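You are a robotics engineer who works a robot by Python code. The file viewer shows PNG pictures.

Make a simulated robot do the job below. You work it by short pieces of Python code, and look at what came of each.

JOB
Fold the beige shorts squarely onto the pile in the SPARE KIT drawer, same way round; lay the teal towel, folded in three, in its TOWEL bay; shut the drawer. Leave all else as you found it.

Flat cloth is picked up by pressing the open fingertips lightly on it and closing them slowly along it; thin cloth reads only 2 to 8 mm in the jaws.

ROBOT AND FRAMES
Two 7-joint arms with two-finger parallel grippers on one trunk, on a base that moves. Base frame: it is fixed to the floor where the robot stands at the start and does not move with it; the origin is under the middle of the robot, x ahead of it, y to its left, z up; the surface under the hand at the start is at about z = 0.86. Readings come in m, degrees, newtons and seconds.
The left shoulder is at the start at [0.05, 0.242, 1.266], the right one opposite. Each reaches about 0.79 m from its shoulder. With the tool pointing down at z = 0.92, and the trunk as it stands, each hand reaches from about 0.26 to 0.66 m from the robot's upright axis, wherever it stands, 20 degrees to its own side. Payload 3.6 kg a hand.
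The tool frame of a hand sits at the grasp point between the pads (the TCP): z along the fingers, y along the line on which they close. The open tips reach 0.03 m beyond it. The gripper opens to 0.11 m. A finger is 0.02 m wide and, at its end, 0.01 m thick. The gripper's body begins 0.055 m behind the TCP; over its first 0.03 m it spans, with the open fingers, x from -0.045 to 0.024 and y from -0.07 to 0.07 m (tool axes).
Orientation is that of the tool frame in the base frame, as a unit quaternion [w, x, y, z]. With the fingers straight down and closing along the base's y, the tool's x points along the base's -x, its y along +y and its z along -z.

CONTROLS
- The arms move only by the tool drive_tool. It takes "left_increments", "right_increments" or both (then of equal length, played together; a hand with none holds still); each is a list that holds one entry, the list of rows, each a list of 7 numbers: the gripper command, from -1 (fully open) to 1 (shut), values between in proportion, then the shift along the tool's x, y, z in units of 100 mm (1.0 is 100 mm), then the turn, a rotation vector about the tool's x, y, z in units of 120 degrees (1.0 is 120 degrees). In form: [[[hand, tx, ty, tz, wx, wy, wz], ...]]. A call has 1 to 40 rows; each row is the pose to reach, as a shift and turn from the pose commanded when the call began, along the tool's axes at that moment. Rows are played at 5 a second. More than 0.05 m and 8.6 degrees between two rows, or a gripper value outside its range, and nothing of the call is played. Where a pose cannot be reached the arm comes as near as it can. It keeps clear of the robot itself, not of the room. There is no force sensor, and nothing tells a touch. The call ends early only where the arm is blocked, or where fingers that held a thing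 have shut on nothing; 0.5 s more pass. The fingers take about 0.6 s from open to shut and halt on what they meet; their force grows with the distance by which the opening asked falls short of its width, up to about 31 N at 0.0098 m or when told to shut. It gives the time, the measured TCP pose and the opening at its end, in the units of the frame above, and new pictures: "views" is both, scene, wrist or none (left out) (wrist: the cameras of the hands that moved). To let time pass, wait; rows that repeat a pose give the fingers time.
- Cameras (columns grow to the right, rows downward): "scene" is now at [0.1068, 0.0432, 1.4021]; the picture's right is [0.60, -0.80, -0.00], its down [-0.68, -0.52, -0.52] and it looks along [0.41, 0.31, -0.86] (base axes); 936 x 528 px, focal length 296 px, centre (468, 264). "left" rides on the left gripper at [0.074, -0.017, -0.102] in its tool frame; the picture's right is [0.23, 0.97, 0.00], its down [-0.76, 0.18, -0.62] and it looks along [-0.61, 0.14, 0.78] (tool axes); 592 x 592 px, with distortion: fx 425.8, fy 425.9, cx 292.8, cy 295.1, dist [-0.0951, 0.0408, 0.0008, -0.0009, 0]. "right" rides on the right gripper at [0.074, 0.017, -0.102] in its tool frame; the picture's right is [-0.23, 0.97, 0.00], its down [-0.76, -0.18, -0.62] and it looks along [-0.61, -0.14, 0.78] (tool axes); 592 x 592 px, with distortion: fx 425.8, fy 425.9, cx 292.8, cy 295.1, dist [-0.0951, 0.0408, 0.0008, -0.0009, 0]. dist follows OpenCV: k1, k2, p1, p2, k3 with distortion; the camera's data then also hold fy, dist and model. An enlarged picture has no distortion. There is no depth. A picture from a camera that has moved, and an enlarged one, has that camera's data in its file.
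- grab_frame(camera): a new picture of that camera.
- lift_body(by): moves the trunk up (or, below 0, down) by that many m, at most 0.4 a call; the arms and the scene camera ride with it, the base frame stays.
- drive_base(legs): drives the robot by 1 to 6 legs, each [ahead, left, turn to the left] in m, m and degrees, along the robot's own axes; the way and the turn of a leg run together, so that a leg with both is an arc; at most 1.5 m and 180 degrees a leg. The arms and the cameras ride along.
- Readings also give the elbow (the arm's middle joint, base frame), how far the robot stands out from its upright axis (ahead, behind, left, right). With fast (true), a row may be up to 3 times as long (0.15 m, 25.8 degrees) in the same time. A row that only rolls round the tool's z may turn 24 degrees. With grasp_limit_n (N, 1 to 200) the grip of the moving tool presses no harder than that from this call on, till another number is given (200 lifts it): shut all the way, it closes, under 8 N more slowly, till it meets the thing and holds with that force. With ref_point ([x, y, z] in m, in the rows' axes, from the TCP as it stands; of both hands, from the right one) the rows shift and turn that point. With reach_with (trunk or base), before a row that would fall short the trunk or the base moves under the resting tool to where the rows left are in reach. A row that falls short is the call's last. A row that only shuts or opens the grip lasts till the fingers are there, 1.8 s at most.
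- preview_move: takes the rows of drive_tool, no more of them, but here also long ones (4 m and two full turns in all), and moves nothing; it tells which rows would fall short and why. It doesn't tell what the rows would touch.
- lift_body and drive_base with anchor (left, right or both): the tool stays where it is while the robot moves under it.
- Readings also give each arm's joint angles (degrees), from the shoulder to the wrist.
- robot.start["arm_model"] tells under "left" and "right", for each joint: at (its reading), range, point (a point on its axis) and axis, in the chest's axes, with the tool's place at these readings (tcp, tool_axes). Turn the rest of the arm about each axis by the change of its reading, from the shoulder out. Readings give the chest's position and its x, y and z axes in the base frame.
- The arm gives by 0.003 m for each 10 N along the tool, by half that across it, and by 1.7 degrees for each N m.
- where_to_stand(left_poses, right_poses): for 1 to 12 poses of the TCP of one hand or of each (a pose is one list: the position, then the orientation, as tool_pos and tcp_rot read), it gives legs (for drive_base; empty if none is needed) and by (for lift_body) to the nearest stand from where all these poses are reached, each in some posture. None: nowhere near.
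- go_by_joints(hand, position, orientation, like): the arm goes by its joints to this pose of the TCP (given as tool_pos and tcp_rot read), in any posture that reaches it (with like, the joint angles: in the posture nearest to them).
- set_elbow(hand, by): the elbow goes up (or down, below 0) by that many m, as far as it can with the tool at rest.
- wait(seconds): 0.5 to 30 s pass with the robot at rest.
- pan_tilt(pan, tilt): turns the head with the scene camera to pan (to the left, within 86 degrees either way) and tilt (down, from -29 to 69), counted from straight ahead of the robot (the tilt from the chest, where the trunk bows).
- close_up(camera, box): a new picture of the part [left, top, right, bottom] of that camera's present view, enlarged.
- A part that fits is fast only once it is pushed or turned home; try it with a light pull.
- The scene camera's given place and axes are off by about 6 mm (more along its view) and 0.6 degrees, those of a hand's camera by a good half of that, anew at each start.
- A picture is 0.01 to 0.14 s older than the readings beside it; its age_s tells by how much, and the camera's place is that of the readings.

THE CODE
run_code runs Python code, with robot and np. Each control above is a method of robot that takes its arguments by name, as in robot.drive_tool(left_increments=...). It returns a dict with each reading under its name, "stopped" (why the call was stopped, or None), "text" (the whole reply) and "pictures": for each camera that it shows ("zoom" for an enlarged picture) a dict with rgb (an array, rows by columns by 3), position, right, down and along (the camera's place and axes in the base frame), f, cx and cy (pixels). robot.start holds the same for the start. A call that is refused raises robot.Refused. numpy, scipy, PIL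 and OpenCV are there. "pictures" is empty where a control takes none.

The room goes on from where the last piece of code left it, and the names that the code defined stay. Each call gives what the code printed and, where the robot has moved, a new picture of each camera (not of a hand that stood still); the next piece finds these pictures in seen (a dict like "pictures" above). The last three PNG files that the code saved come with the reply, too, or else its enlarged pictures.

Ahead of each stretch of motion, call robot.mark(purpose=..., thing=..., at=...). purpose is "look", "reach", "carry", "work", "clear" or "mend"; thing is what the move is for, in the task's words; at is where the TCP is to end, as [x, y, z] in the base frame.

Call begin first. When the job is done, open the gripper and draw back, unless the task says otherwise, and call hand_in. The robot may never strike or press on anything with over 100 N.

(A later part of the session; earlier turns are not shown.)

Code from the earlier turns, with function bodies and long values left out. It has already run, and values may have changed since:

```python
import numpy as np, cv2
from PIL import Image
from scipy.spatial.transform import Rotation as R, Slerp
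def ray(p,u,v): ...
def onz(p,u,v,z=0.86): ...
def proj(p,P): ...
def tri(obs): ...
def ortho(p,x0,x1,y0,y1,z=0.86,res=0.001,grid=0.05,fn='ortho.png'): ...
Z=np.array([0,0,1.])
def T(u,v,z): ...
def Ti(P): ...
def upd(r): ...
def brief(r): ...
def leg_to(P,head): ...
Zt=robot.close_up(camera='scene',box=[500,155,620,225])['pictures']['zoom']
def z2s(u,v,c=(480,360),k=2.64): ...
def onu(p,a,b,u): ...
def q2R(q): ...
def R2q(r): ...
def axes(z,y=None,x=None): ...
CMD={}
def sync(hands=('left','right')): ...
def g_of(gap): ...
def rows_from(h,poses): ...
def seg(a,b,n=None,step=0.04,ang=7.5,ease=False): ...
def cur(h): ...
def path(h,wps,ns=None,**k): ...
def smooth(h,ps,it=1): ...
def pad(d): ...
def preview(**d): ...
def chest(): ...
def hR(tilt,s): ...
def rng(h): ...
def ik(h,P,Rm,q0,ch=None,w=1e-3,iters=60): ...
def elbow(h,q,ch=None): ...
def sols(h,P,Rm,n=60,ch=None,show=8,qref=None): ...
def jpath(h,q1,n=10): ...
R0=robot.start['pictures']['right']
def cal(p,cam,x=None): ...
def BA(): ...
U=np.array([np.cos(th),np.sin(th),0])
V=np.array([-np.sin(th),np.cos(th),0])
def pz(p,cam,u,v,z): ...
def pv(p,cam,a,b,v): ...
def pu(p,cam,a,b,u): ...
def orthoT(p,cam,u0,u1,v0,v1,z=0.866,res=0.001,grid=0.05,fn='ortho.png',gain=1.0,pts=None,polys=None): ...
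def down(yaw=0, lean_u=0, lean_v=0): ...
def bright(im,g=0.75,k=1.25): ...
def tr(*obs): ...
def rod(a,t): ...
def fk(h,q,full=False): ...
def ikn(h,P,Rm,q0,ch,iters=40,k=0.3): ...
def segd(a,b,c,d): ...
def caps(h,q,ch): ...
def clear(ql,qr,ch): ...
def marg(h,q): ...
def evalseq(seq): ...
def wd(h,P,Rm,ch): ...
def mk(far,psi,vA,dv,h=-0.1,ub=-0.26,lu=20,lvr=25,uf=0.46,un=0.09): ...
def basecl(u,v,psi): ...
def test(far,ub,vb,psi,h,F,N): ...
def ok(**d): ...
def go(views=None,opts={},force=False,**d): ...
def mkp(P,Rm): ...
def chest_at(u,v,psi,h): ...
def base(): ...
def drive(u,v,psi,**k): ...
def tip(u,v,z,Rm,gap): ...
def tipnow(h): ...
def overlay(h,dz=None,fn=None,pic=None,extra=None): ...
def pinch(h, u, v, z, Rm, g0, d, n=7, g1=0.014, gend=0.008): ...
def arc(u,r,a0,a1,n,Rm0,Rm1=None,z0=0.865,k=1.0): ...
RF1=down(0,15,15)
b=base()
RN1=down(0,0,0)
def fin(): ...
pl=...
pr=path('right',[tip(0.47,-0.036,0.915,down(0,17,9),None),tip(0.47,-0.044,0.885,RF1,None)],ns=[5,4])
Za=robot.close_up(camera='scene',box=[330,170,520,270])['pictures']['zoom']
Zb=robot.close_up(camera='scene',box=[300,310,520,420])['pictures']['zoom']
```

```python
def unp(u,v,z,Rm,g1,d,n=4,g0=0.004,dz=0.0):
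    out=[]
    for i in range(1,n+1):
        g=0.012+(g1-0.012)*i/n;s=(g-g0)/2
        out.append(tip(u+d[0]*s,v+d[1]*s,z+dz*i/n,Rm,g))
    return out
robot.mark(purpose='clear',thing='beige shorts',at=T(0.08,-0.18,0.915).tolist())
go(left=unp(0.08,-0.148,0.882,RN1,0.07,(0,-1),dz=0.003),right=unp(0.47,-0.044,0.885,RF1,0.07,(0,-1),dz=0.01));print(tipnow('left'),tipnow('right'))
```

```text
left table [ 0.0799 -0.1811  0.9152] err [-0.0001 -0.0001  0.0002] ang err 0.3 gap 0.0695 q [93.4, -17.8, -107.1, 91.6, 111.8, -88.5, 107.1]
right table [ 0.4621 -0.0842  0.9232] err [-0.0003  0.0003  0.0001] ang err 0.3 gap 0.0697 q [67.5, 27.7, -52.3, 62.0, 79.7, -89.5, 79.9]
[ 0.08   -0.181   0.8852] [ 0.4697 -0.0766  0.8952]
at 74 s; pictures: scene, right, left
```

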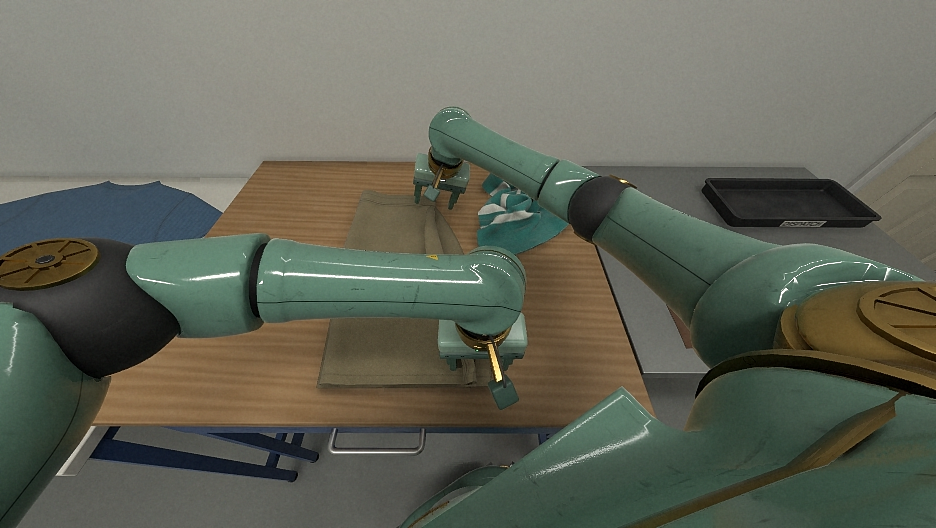

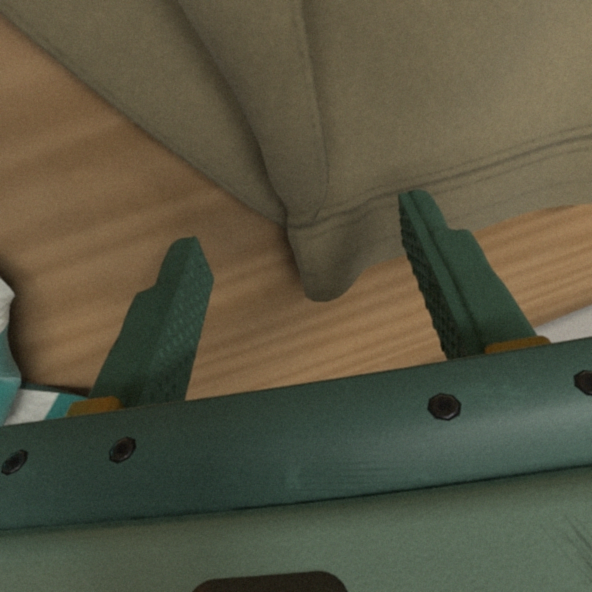

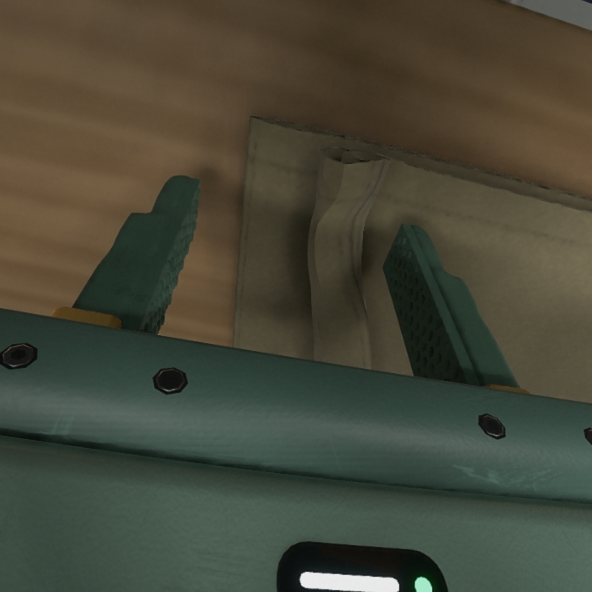

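```python
orthoT(seen['scene'],'scene',-0.02,0.62,-0.3,0.2,z=0.88,res=0.0008,fn='c.png',gain=1.3)
orthoT(seen['right'],'right',0.3,0.6,-0.2,0.1,z=0.882,res=0.0005,fn='a.png',gain=1.5,grid=0.02)
orthoT(seen['left'],'left',0.0,0.2,-0.26,-0.05,z=0.878,res=0.0004,fn='b.png',gain=1.8,grid=0.02);
```

```text
at 74 s; pictures: c.png, a.png, b.png
```

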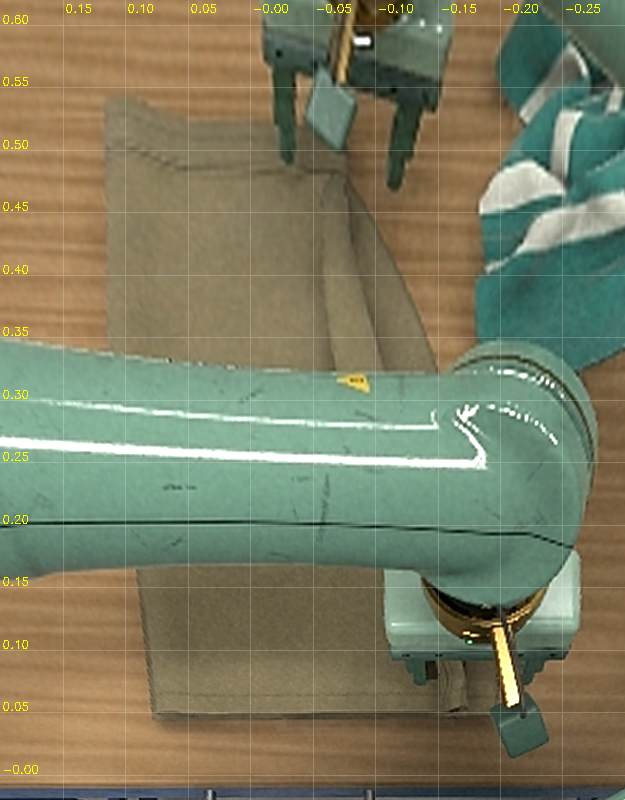

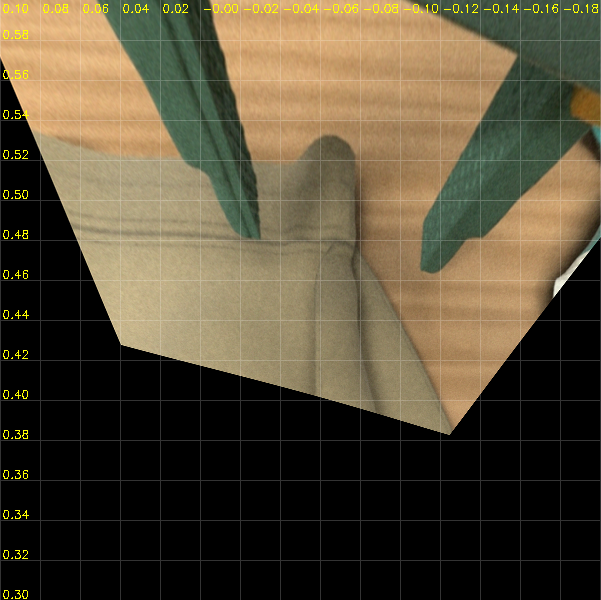

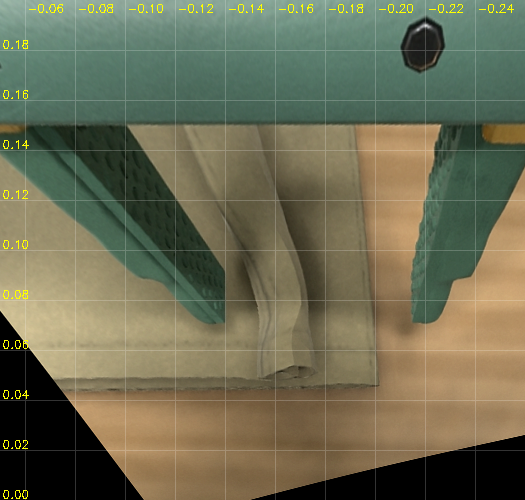

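```python
R0d=down(0,0,0)
pl=path('left',[tip(0.085,-0.178,0.8735,R0d,0.07),tip(0.085,-0.222,0.8735,down(0,0,-3),0.07),tip(0.088,-0.225,0.915,down(0,0,-5),0.07),tip(0.10,-0.12,0.97,down(0,0,-5),0.07),tip(0.10,0.12,0.98,R0d,0.07)],ns=[2,4,2,3,6])
pr=path('right',[tip(0.46,-0.065,0.925,down(0,13,8),0.06),tip(0.40,-0.035,0.915,down(0,4,0),None),tip(0.40,-0.035,0.876,down(0,4,0),None)],ns=[3,9,5])
robot.mark(purpose='mend',thing='turned-back edge of the beige shorts',at=T(0.14,-0.17,0.905).tolist())
go(left=pl,right=pr);print(tipnow('left'),tipnow('right'))
```

```text
left table [0.0999 0.121  1.0106] err [-0.0001  0.001   0.0006] ang err 0.4 gap 0.0695 q [101.1, 30.2, -97.5, 105.7, 123.1, -100.5, 76.6]
right table [ 0.3981 -0.0353  0.9063] err [ 0.0002 -0.0003  0.0004] ang err 0.2 gap 0.0 q [72.9, 12.9, -58.0, 48.2, 87.2, -109.4, 92.9]
[0.0999 0.1209 0.9806] [ 0.4002 -0.0353  0.8764]
at 78 s; pictures: scene, right, left
```

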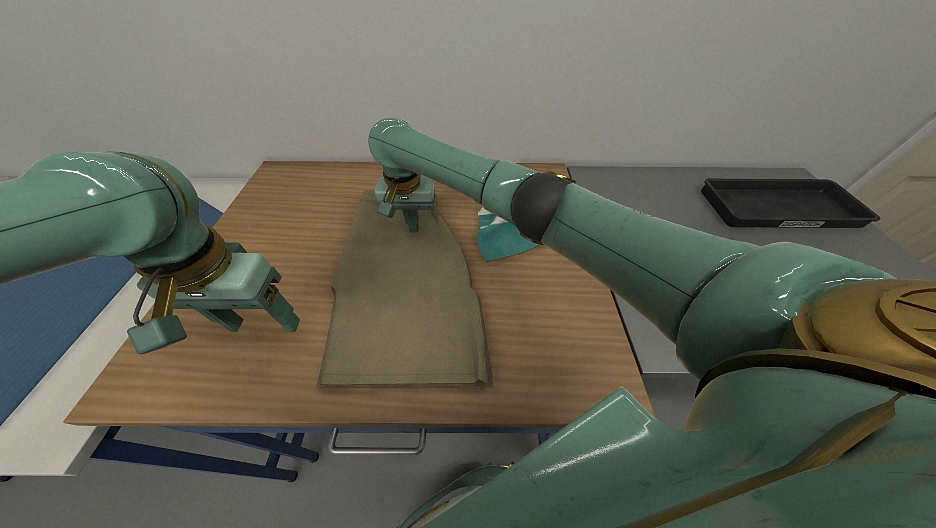

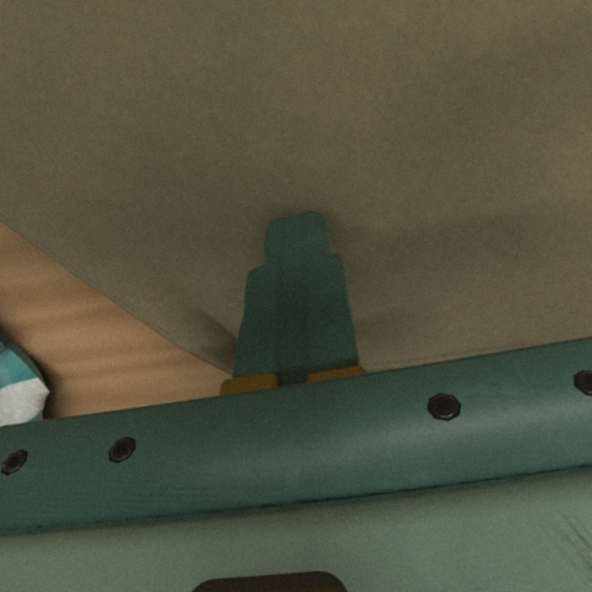

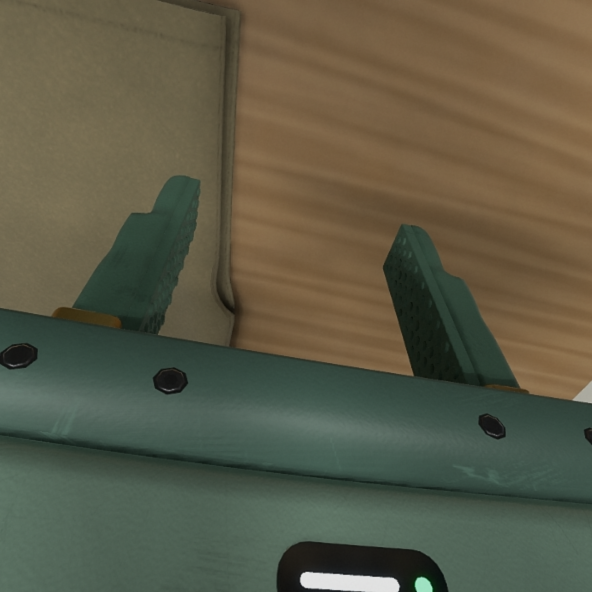

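```python
Za=robot.close_up(camera='scene',box=[290,180,530,400])['pictures']['zoom']
Zb=robot.close_up(camera='scene',box=[420,280,520,400])['pictures']['zoom']
Image.fromarray(bright(Zb['rgb'])).save('b.png')
orthoT(Za,'scene',-0.02,0.6,-0.27,0.2,z=0.872,res=0.0008,fn='c.png',gain=1.4);
```

```text
at 78 s; pictures: b.png, c.png
```

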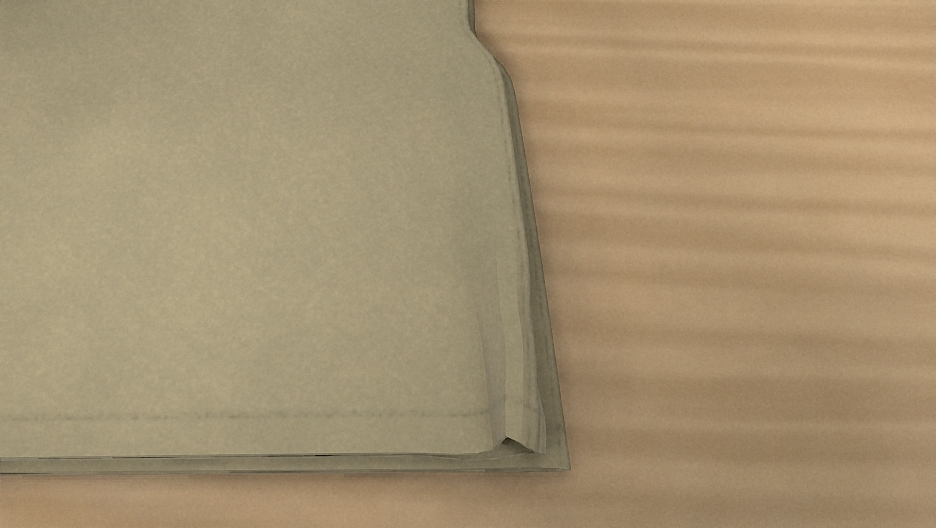

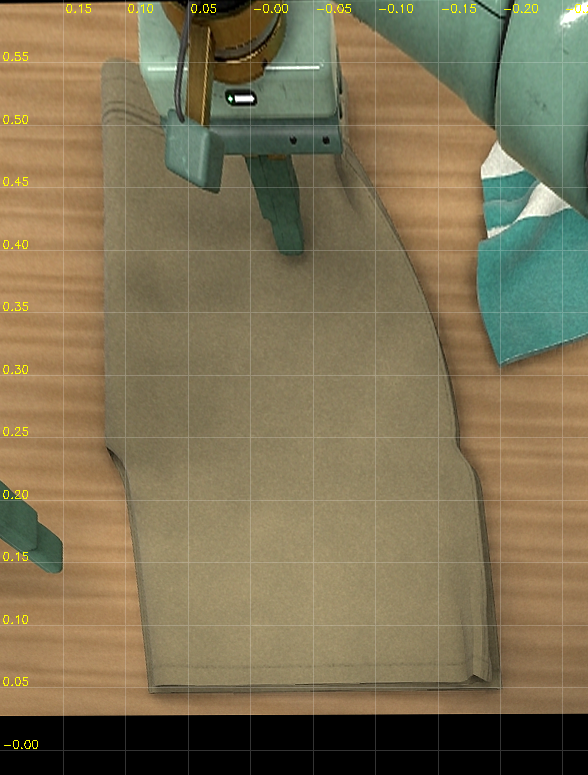

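```python
def rel(u,v,z,Rm,gap,stand):
    # pose now that becomes tip(u,v,z,Rm) once the base has moved to stand
    b=base();P,Rm,g=tip(u,v,z,Rm,gap);Q=R.from_rotvec(np.radians(b[2]-stand[2])*Z)
    return (T(b[0],b[1],0)+Q.apply(P-T(stand[0],stand[1],0)),Q*Rm,g)
RL=down(-90,0,-8);RR=down(90,0,8)
st=(-0.27,-0.025,0)
pl=path('left',[rel(0.262,0.075,0.96,RL,0.066,st)],ns=[14],ease=True)
a=rel(0.262,-0.133,0.96,RR,0.066,st)
pr=path('right',[tip(0.39,-0.035,0.92,down(8,4,0),0.02),a],ns=[2,16])
robot.mark(purpose='reach',thing='beige shorts',at=T(0.262,-0.133,0.895).tolist())
go(left=pl,right=pr)
upd(robot.pan_tilt(pan=0,tilt=58))
r=drive(*st)
```

```text
left table [0.1739 0.1615 0.99  ] err [-0.0003  0.0004  0.0003] ang err 0.1 gap 0.0665 q [87.3, 26.3, -81.7, 84.3, 118.1, -104.4, -0.2]
right table [ 0.2811 -0.0269  0.9893] err [ 0.0001  0.0002 -0.0004] ang err 0.2 gap 0.0665 q [69.0, 21.5, -53.0, 85.5, 113.7, -132.3, 9.7]
stopped None | time_s 85.6 | left_tool_pos [0.4627, 0.333, 0.9899] | left_tcp_rot [0.053, 0.636, 0.769, -0.045] | left_finger_gap 0.0665 | right_tool_pos [0.5034, 0.1201, 0.9893] | right_tcp_rot [-0.045, 0.769, -0.635, -0.053] | right_finger_gap 0.0665 | robot x, y, heading [-0.0447, 0.1315, 10.7] | chest position [0.0015, 0.1416, 1.2156] | trunk travel left (down, up) [-0.329, 0.434] | 
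left table [0.2606 0.0819 0.9899] q [87.3, 26.2, -81.7, 84.2, 118.2, -104.4, -0.2] elbow [0.0783 0.334  1.168 ]
right table [ 0.2614 -0.1349  0.9893] q [69.0, 21.5, -53.0, 85.5, 113.7, -132.3, 9.8] elbow [ 0.0641 -0.3543  1.089 ]
base [-0.2752 -0.0227  0.0791]
at 86 s; pictures: scene, right, left
```

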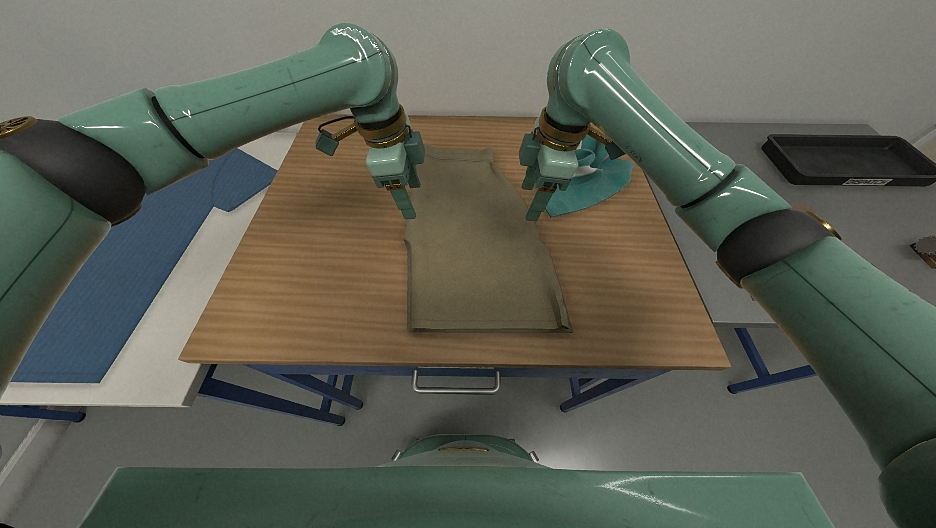

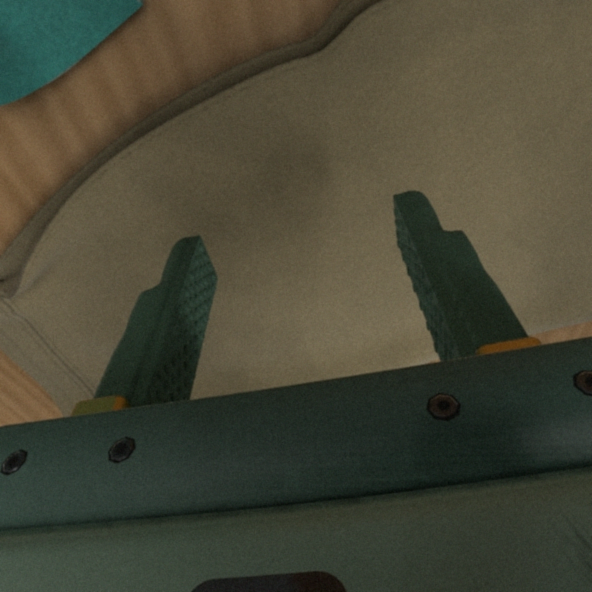

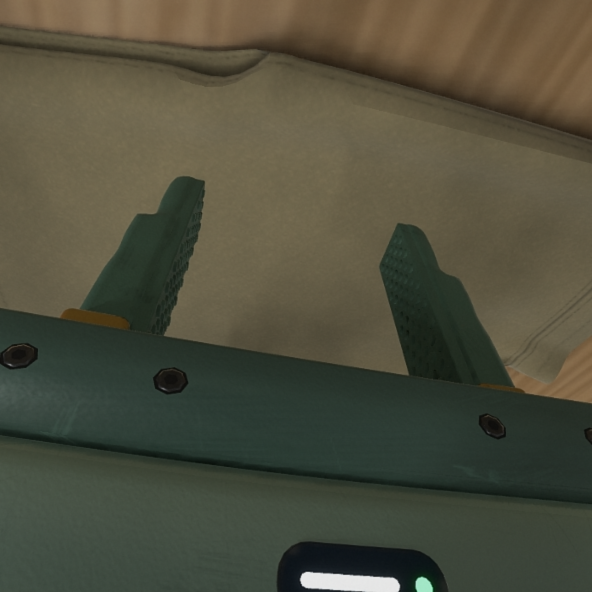

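```python
S10=seen['scene']
orthoT(S10,'scene',-0.02,0.6,-0.27,0.2,z=0.872,res=0.0008,fn='c.png',gain=1.4,pts=[(0.229,0.075),(0.295,0.075),(0.229,-0.133),(0.295,-0.133)])
RL=down(-90,0,-4);RR=down(90,0,4)
pl=path('left',[tip(0.262,0.076,0.885,RL,0.066),tip(0.262,0.076,0.863,RL,0.066)],ns=[3,3])
pr=path('right',[tip(0.262,-0.131,0.885,RR,0.066),tip(0.262,-0.131,0.8645,RR,0.066)],ns=[3,3])
go(left=pl,right=pr);print(tipnow('left'),tipnow('right'))
```

```text
left table [0.2617 0.0781 0.8964] err [-0.0003 -0.      0.0035] ang err 0.3 gap 0.0658 q [78.2, 21.8, -84.2, 77.1, 105.4, -97.8, -5.8]
right table [ 0.2612 -0.1329  0.8985] err [-0.0008  0.0001  0.0041] ang err 0.6 gap 0.0658 q [59.2, 17.2, -52.3, 79.5, 94.9, -124.4, -0.9]
[0.2618 0.0759 0.8665] [ 0.2615 -0.1309  0.8686]
at 88 s; pictures: scene, right, left, c.png
```

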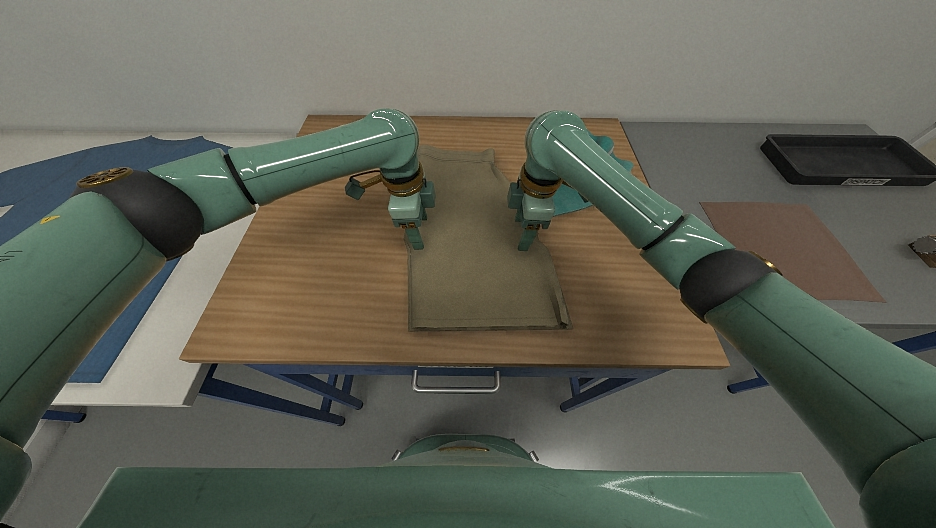

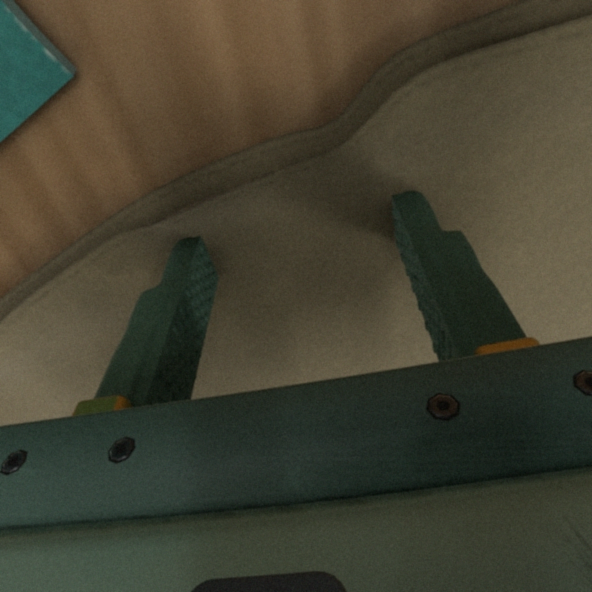

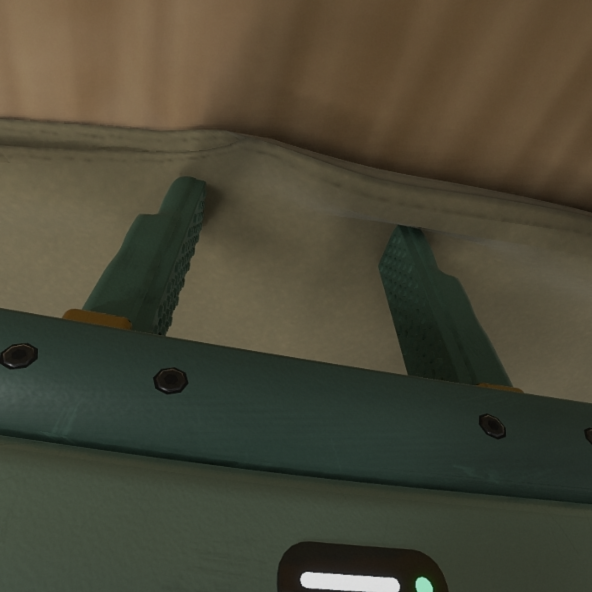

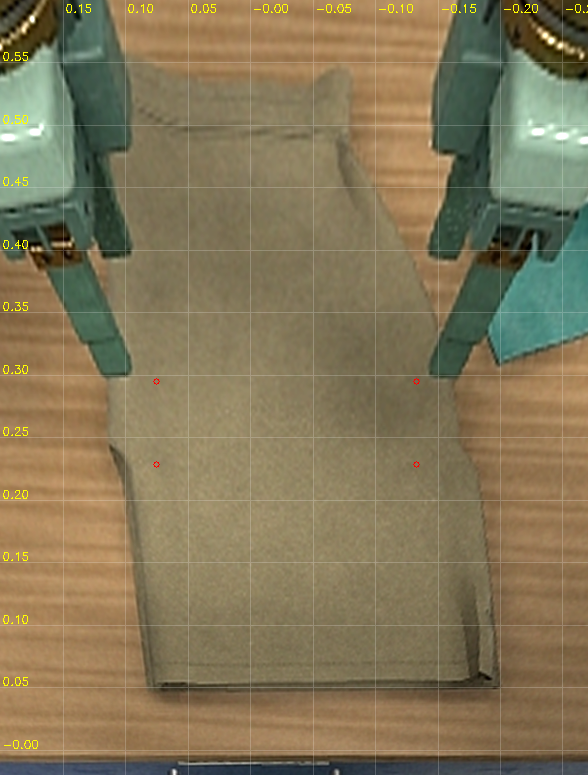

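```python
go(left=pinch('left',0.262,0.076,0.863,RL,0.066,(0,0),n=8,g1=0.016),right=pinch('right',0.262,-0.131,0.865,RR,0.066,(0,0),n=8,g1=0.016));print(tipnow('left'),tipnow('right'))
```

```text
left table [0.2615 0.0772 0.897 ] err [-0.0005 -0.0009  0.0041] ang err 0.3 gap 0.0079 q [78.3, 21.7, -84.3, 77.2, 105.4, -97.9, -5.4]
right table [ 0.2613 -0.1317  0.9001] err [-0.0007  0.0013  0.0052] ang err 0.7 gap 0.0082 q [59.3, 17.3, -52.2, 79.7, 95.2, -124.2, -0.7]
[0.2616 0.0751 0.8671] [ 0.2617 -0.1295  0.8702]
at 92 s; pictures: scene, right, left
```

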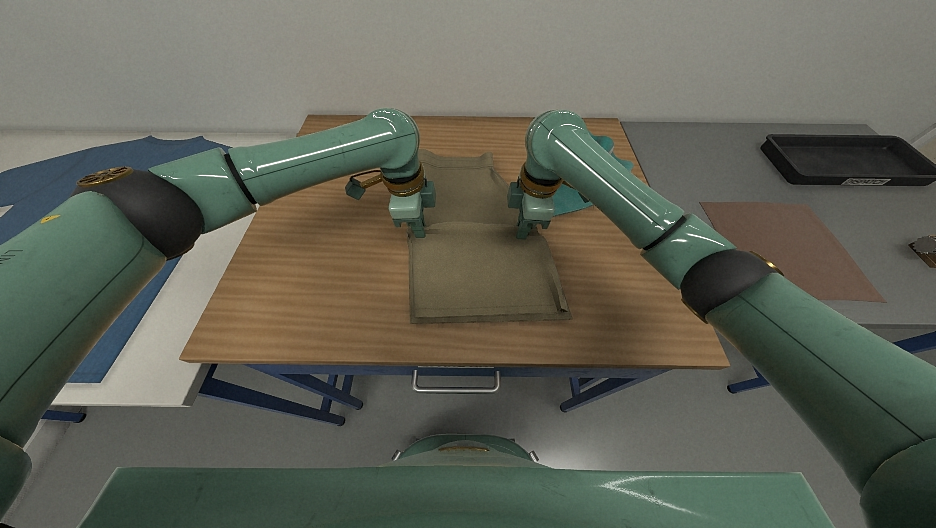

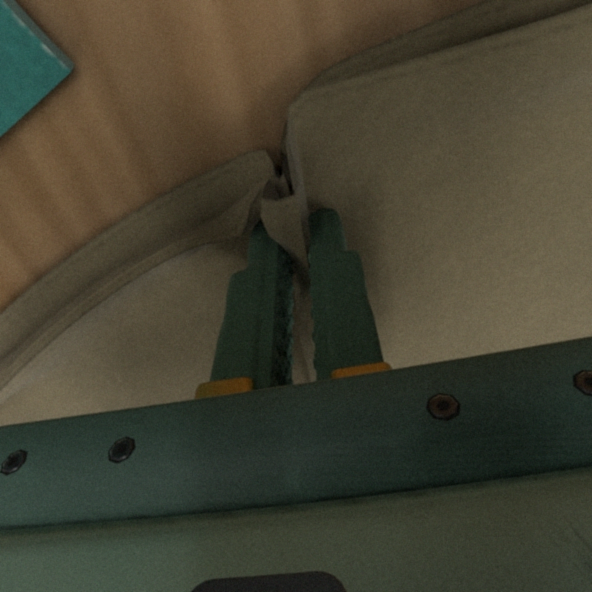

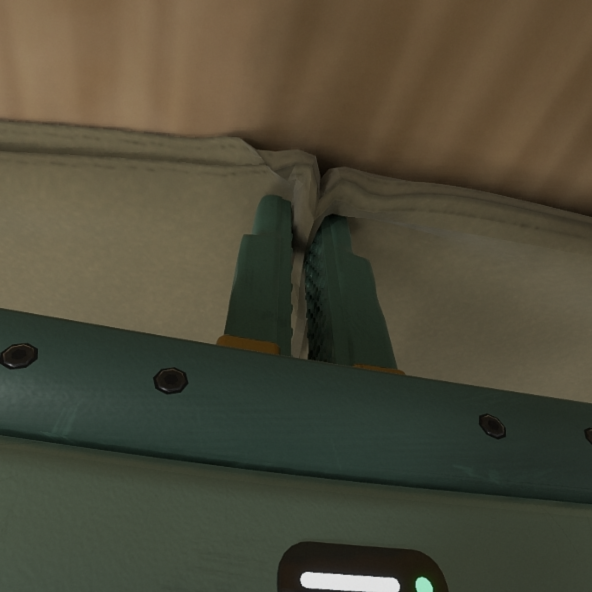

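```python
robot.mark(purpose='work',thing='beige shorts',at=T(-0.025,0.25,0.91).tolist())
pl=path('left',[tip(0.27,0.076,0.99,down(-90,4,-4),None)],ns=[7],ease=True)
pr=path('right',[tip(0.27,-0.131,0.992,down(90,4,4),None)],ns=[7],ease=True)
go(left=pl,right=pr);print(tipnow('left'),tipnow('right'))
```

```text
left table [0.2677 0.0778 1.02  ] err [-0.0002 -0.0003  0.0001] ang err 0.1 gap 0.0078 q [91.8, 24.7, -82.8, 85.4, 117.8, -108.0, 4.4]
right table [ 0.2675 -0.1331  1.0218] err [-0.0004 -0.     -0.0001] ang err 0.3 gap 0.0079 q [74.2, 20.9, -55.5, 86.7, 116.0, -136.6, 15.9]
[0.2698 0.0757 0.9902] [ 0.2695 -0.131   0.9919]
at 95 s; pictures: scene, right, left
```

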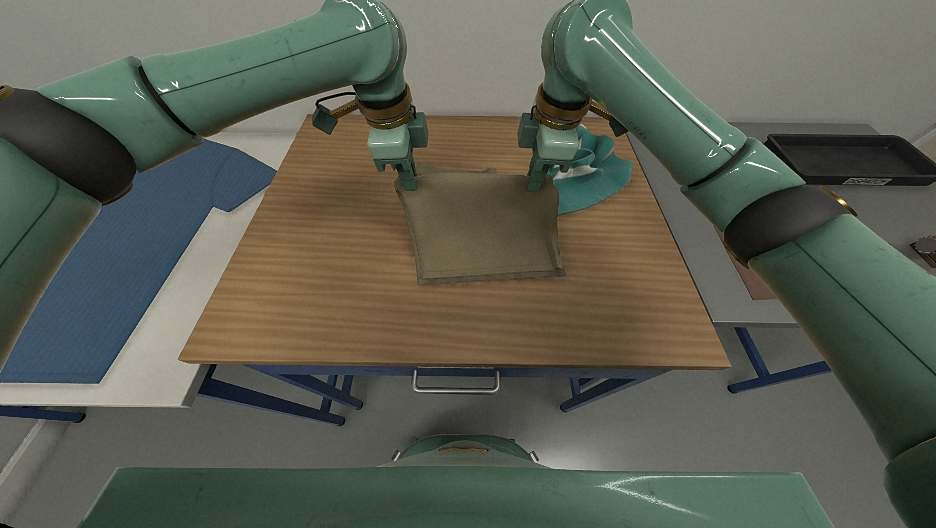

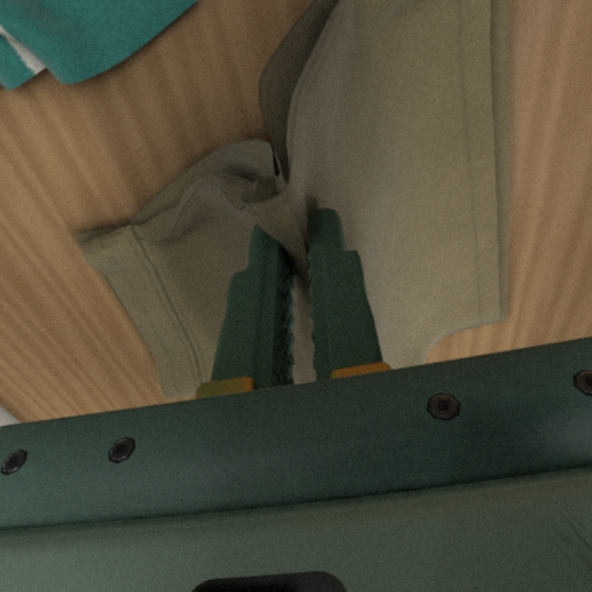

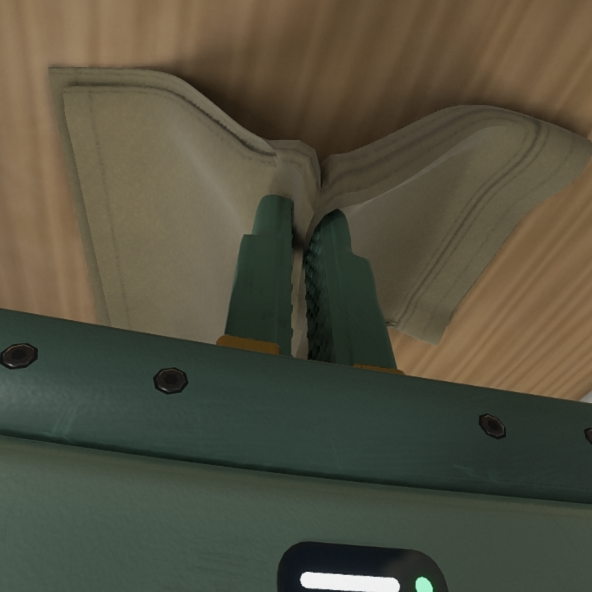

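```python
RL2=down(-90,22,-4);RR2=down(90,22,4)
pl=smooth('left',path('left',[tip(0.29,0.076,1.07,down(-90,12,-4),None),tip(0.36,0.076,1.13,RL2,None)],ns=[4,5]))
pr=smooth('right',path('right',[tip(0.29,-0.131,1.072,down(90,12,4),None),tip(0.36,-0.131,1.132,RR2,None)],ns=[4,5]))
go(left=pl,right=pr);print(tipnow('left'),tipnow('right'))
b=base();r=drive(b[0]-0.085,b[1]+0.172,0);print(tipnow('left'),tipnow('right'))
```

```text
left table [0.3488 0.0776 1.1581] err [ 0.     -0.0003  0.0003] ang err 0.4 gap 0.0074 q [103.4, 19.0, -76.8, 72.3, 111.4, -109.4, -3.3]
right table [ 0.3478 -0.1337  1.1595] err [-0.001  -0.0008 -0.0003] ang err 0.3 gap 0.0078 q [87.7, 13.9, -47.9, 74.4, 103.2, -135.6, 4.4]
[0.3599 0.0756 1.1303] [ 0.3589 -0.1317  1.1317]
stopped None | time_s 100.0 | left_tool_pos [0.4343, 0.4966, 1.1576] | left_tcp_rot [0.146, 0.629, 0.754, 0.123] | left_finger_gap 0.0074 | right_tool_pos [0.4722, 0.2885, 1.1586] | right_tcp_rot [-0.168, 0.755, -0.627, 0.096] | right_finger_gap 0.0078 | robot x, y, heading [-0.1612, 0.2863, 10.9] | chest position [-0.1146, 0.2931, 1.2155] | trunk travel left (down, up) [-0.329, 0.434] | 
left table [0.2628 0.2479 1.1576] q [103.4, 19.1, -76.8, 72.3, 111.4, -109.4, -3.3] elbow [0.0053 0.4665 1.2531]
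right table [0.2617 0.0364 1.1586] q [87.6, 13.9, -48.0, 74.6, 102.9, -135.5, 4.4] elbow [ 0.0129 -0.1455  1.1821]
base [-0.3612  0.1509  0.2791]
[0.2739 0.2459 1.1298] [0.273  0.0383 1.1308]
at 100 s; pictures: scene, right, left
```

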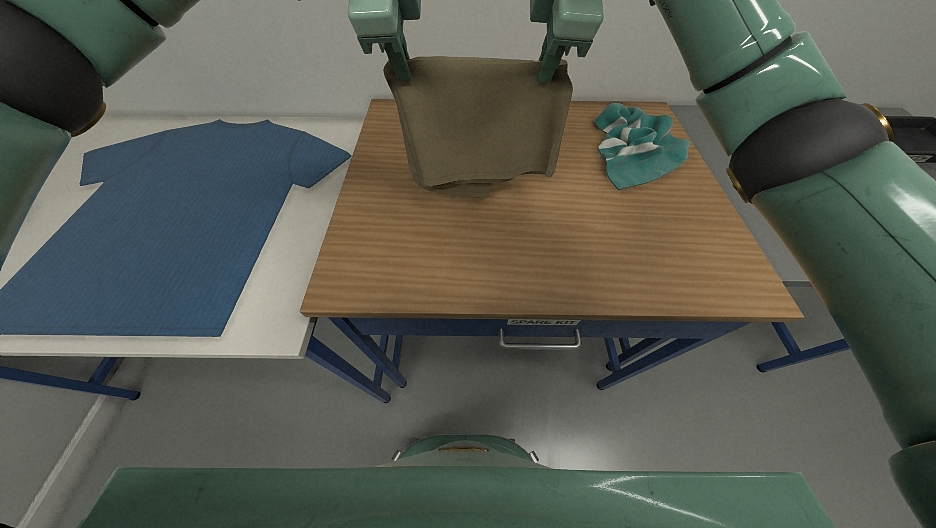

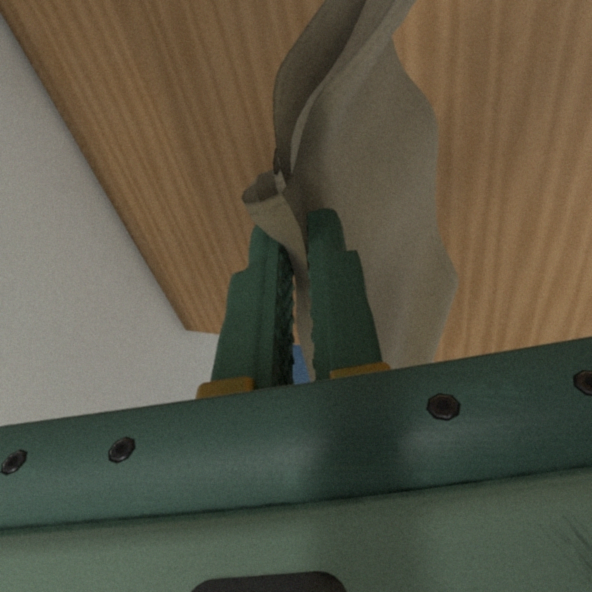

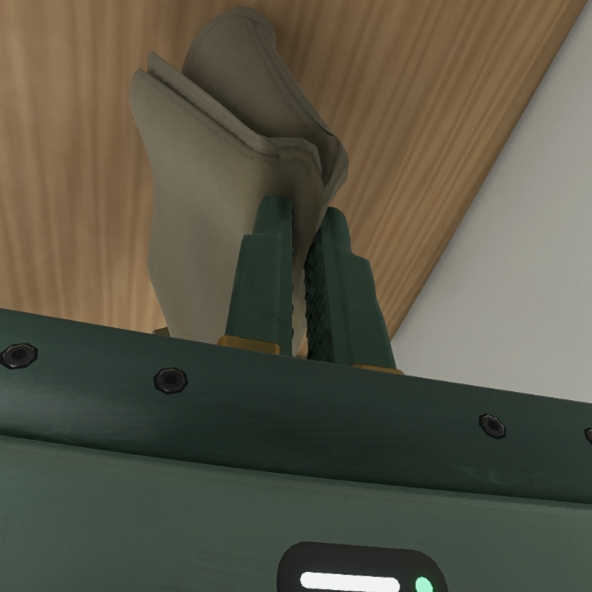

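```python
S11=seen['scene'];Zt2=robot.close_up(camera='scene',box=[560,90,730,200])['pictures']['zoom']
def both(wps,ns,vl,vr,dz=0.002,sm=1,lv=4):
    pl=path('left',[tip(u,vl,z,down(-90,l,-lv),None) for u,z,l in wps],ns=ns)
    pr=path('right',[tip(u,vr,z+dz,down(90,l,lv),None) for u,z,l in wps],ns=ns)
    return dict(left=smooth('left',pl,sm),right=smooth('right',pr,sm))
d=both([(0.255,1.095,22),(0.19,1.04,22),(0.045,0.91,20),(0.003,0.882,18)],[2,4,9,4],0.247,0.040)
go(**d);print(tipnow('left'),tipnow('right'))
Image.fromarray(Zt2['rgb']).save('a.png')
```

```text
left table [-0.007   0.2494  0.9111] err [-0.0007  0.0005  0.0006] ang err 0.1 gap 0.0074 q [77.8, 35.4, -98.6, 133.8, 79.4, -104.6, 43.9]
right table [-0.0076  0.0383  0.9135] err [-0.0014  0.0003  0.001 ] ang err 0.1 gap 0.0078 q [48.1, 35.2, -68.0, 135.3, 83.4, -129.7, 37.8]
[0.0022 0.2475 0.8826] [0.0017 0.0403 0.885 ]
at 108 s; pictures: scene, right, left, a.png
```

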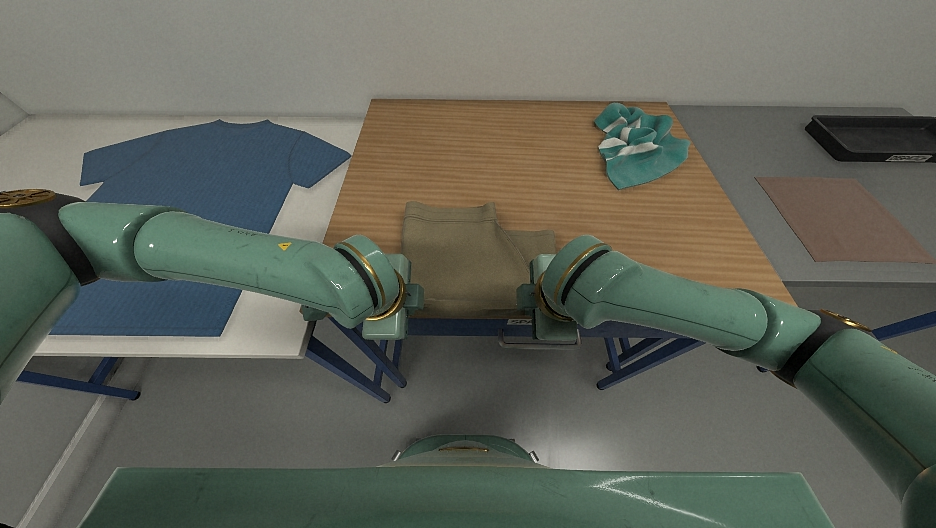

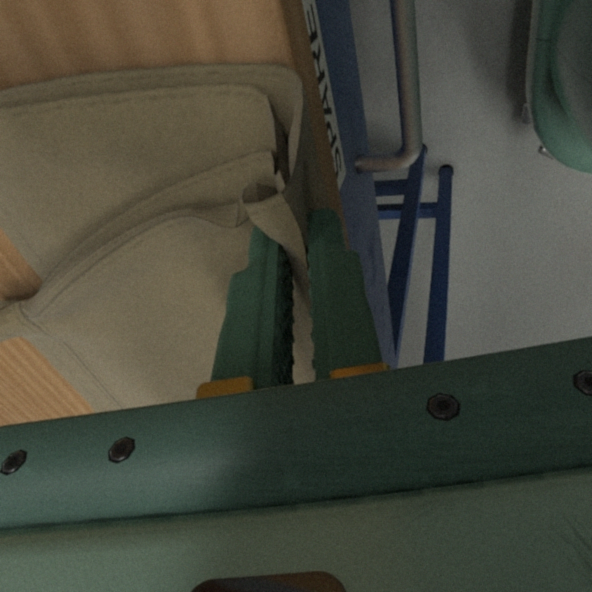

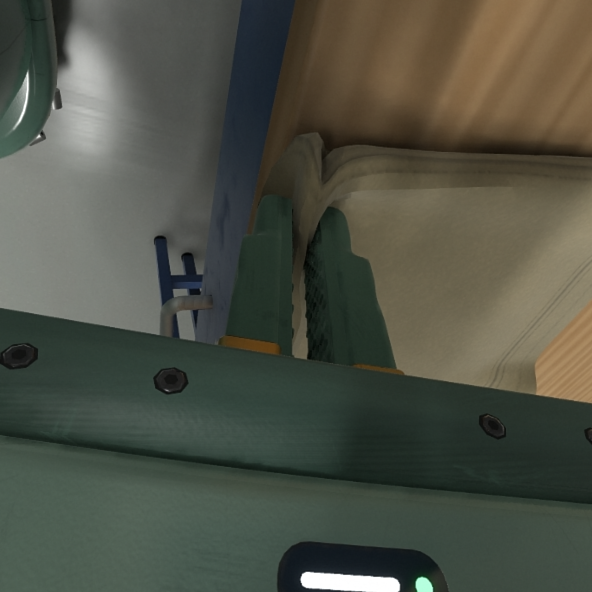

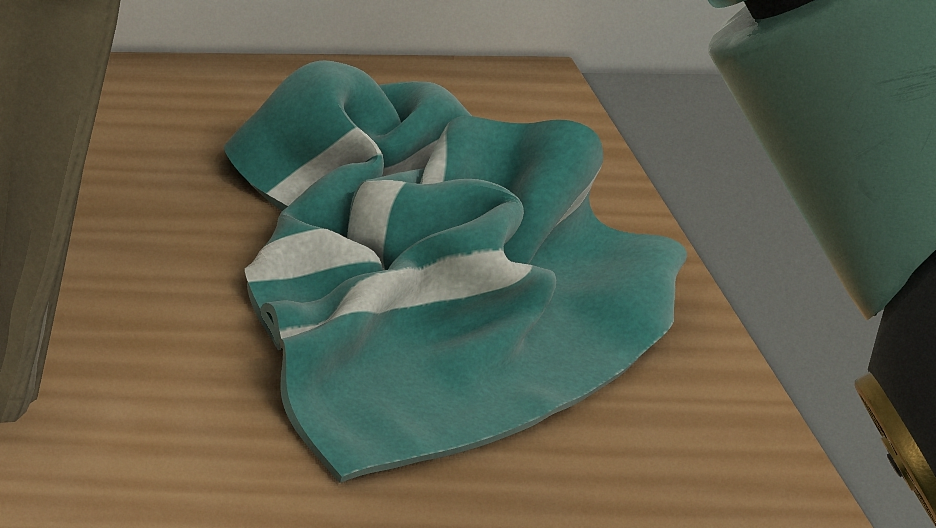

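```python
def release(h,g1,toward,n=3,g0=0.008):
    # open with the finger away from 'toward' staying put
    P,Rm=CMD[h];y=Rm.apply([0,1,0]);y=y*np.sign(y@toward)
    return [(P+y*((0.014+(g1-0.014)*i/n)-g0)/2,Rm,g_of(0.014+(g1-0.014)*i/n)) for i in range(1,n+1)]
d={}
for h in('left','right'):
    ps=release(h,0.05,-U);P,Rm,g=ps[-1]
    a=(P-0.012*U+0.025*Z,Rm,g);s=1 if h=='left' else -1
    b=(P+0.05*U+0.11*Z+s*0.03*V,down(-90*s,8,-4*s),g)
    d[h]=ps+seg(ps[-1],a,2)+seg(a,b,4)
robot.mark(purpose='clear',thing='beige shorts',at=d['left'][-1][0].tolist())
go(**d)
```

```text
left table [0.0231 0.2792 1.0144] err [-0.0007  0.0004  0.0004] ang err 0.3 gap 0.0505 q [93.3, 42.2, -88.3, 129.6, 112.5, -104.6, 30.3]
right table [0.0226 0.008  1.0168] err [-0.0012 -0.0003  0.0008] ang err 0.1 gap 0.05 q [69.1, 39.5, -61.2, 130.8, 122.1, -135.0, 42.0]
at 110 s; pictures: scene, right, left
```

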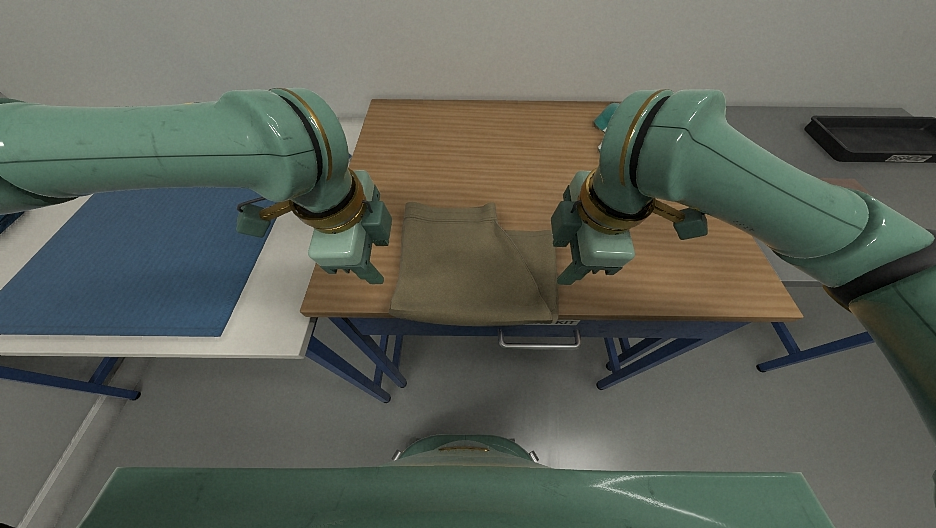

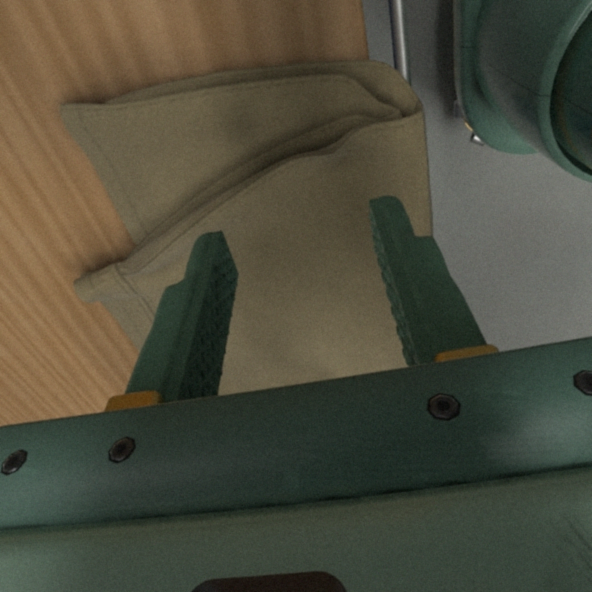

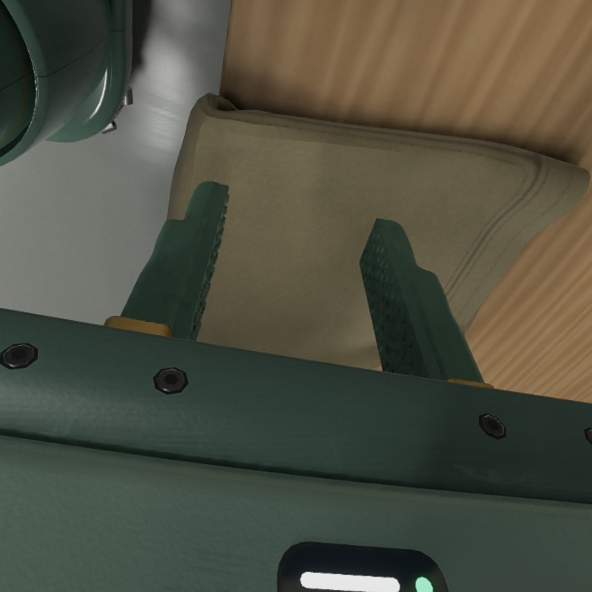

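```python
S12=seen['scene'];R12=seen['right'];L12=seen['left']
Z12=robot.close_up(camera='scene',box=[360,185,600,345])['pictures']['zoom']
orthoT(Z12,'scene',-0.08,0.3,-0.08,0.36,z=0.884,res=0.0006,fn='a.png',gain=1.4)
orthoT(Zt2,'scene',0.25,0.72,-0.5,-0.1,z=0.868,res=0.0006,fn='b.png',gain=1.2)
Image.fromarray(bright(Z12['rgb'])).save('c.png')
print('A near-left',tr(('scene',Zt,288,474),('scene',Zt2,341,477),('right',R0,382,276)))
print('B right',tr(('scene',Zt,667,283),('scene',Zt2,686,247)))
print('kink',tr(('scene',Zt,655,346),('scene',Zt2,674,321)))
print('C far-left',tr(('scene',Zt,204,206),('scene',Zt2,224,149)))
```

```text
A near-left (array([ 0.3083, -0.1983,  0.8728]), array([0.0005, 0.0006, 0.0006]))
B right (array([ 0.4748, -0.4225,  0.8847]), array([0.0007, 0.0007]))
kink (array([ 0.4273, -0.4046,  0.8742]), array([0.0001, 0.0001]))
C far-left (array([ 0.5771, -0.1991,  0.8755]), array([0.0002, 0.0002]))
at 110 s; pictures: a.png, b.png, c.png
```

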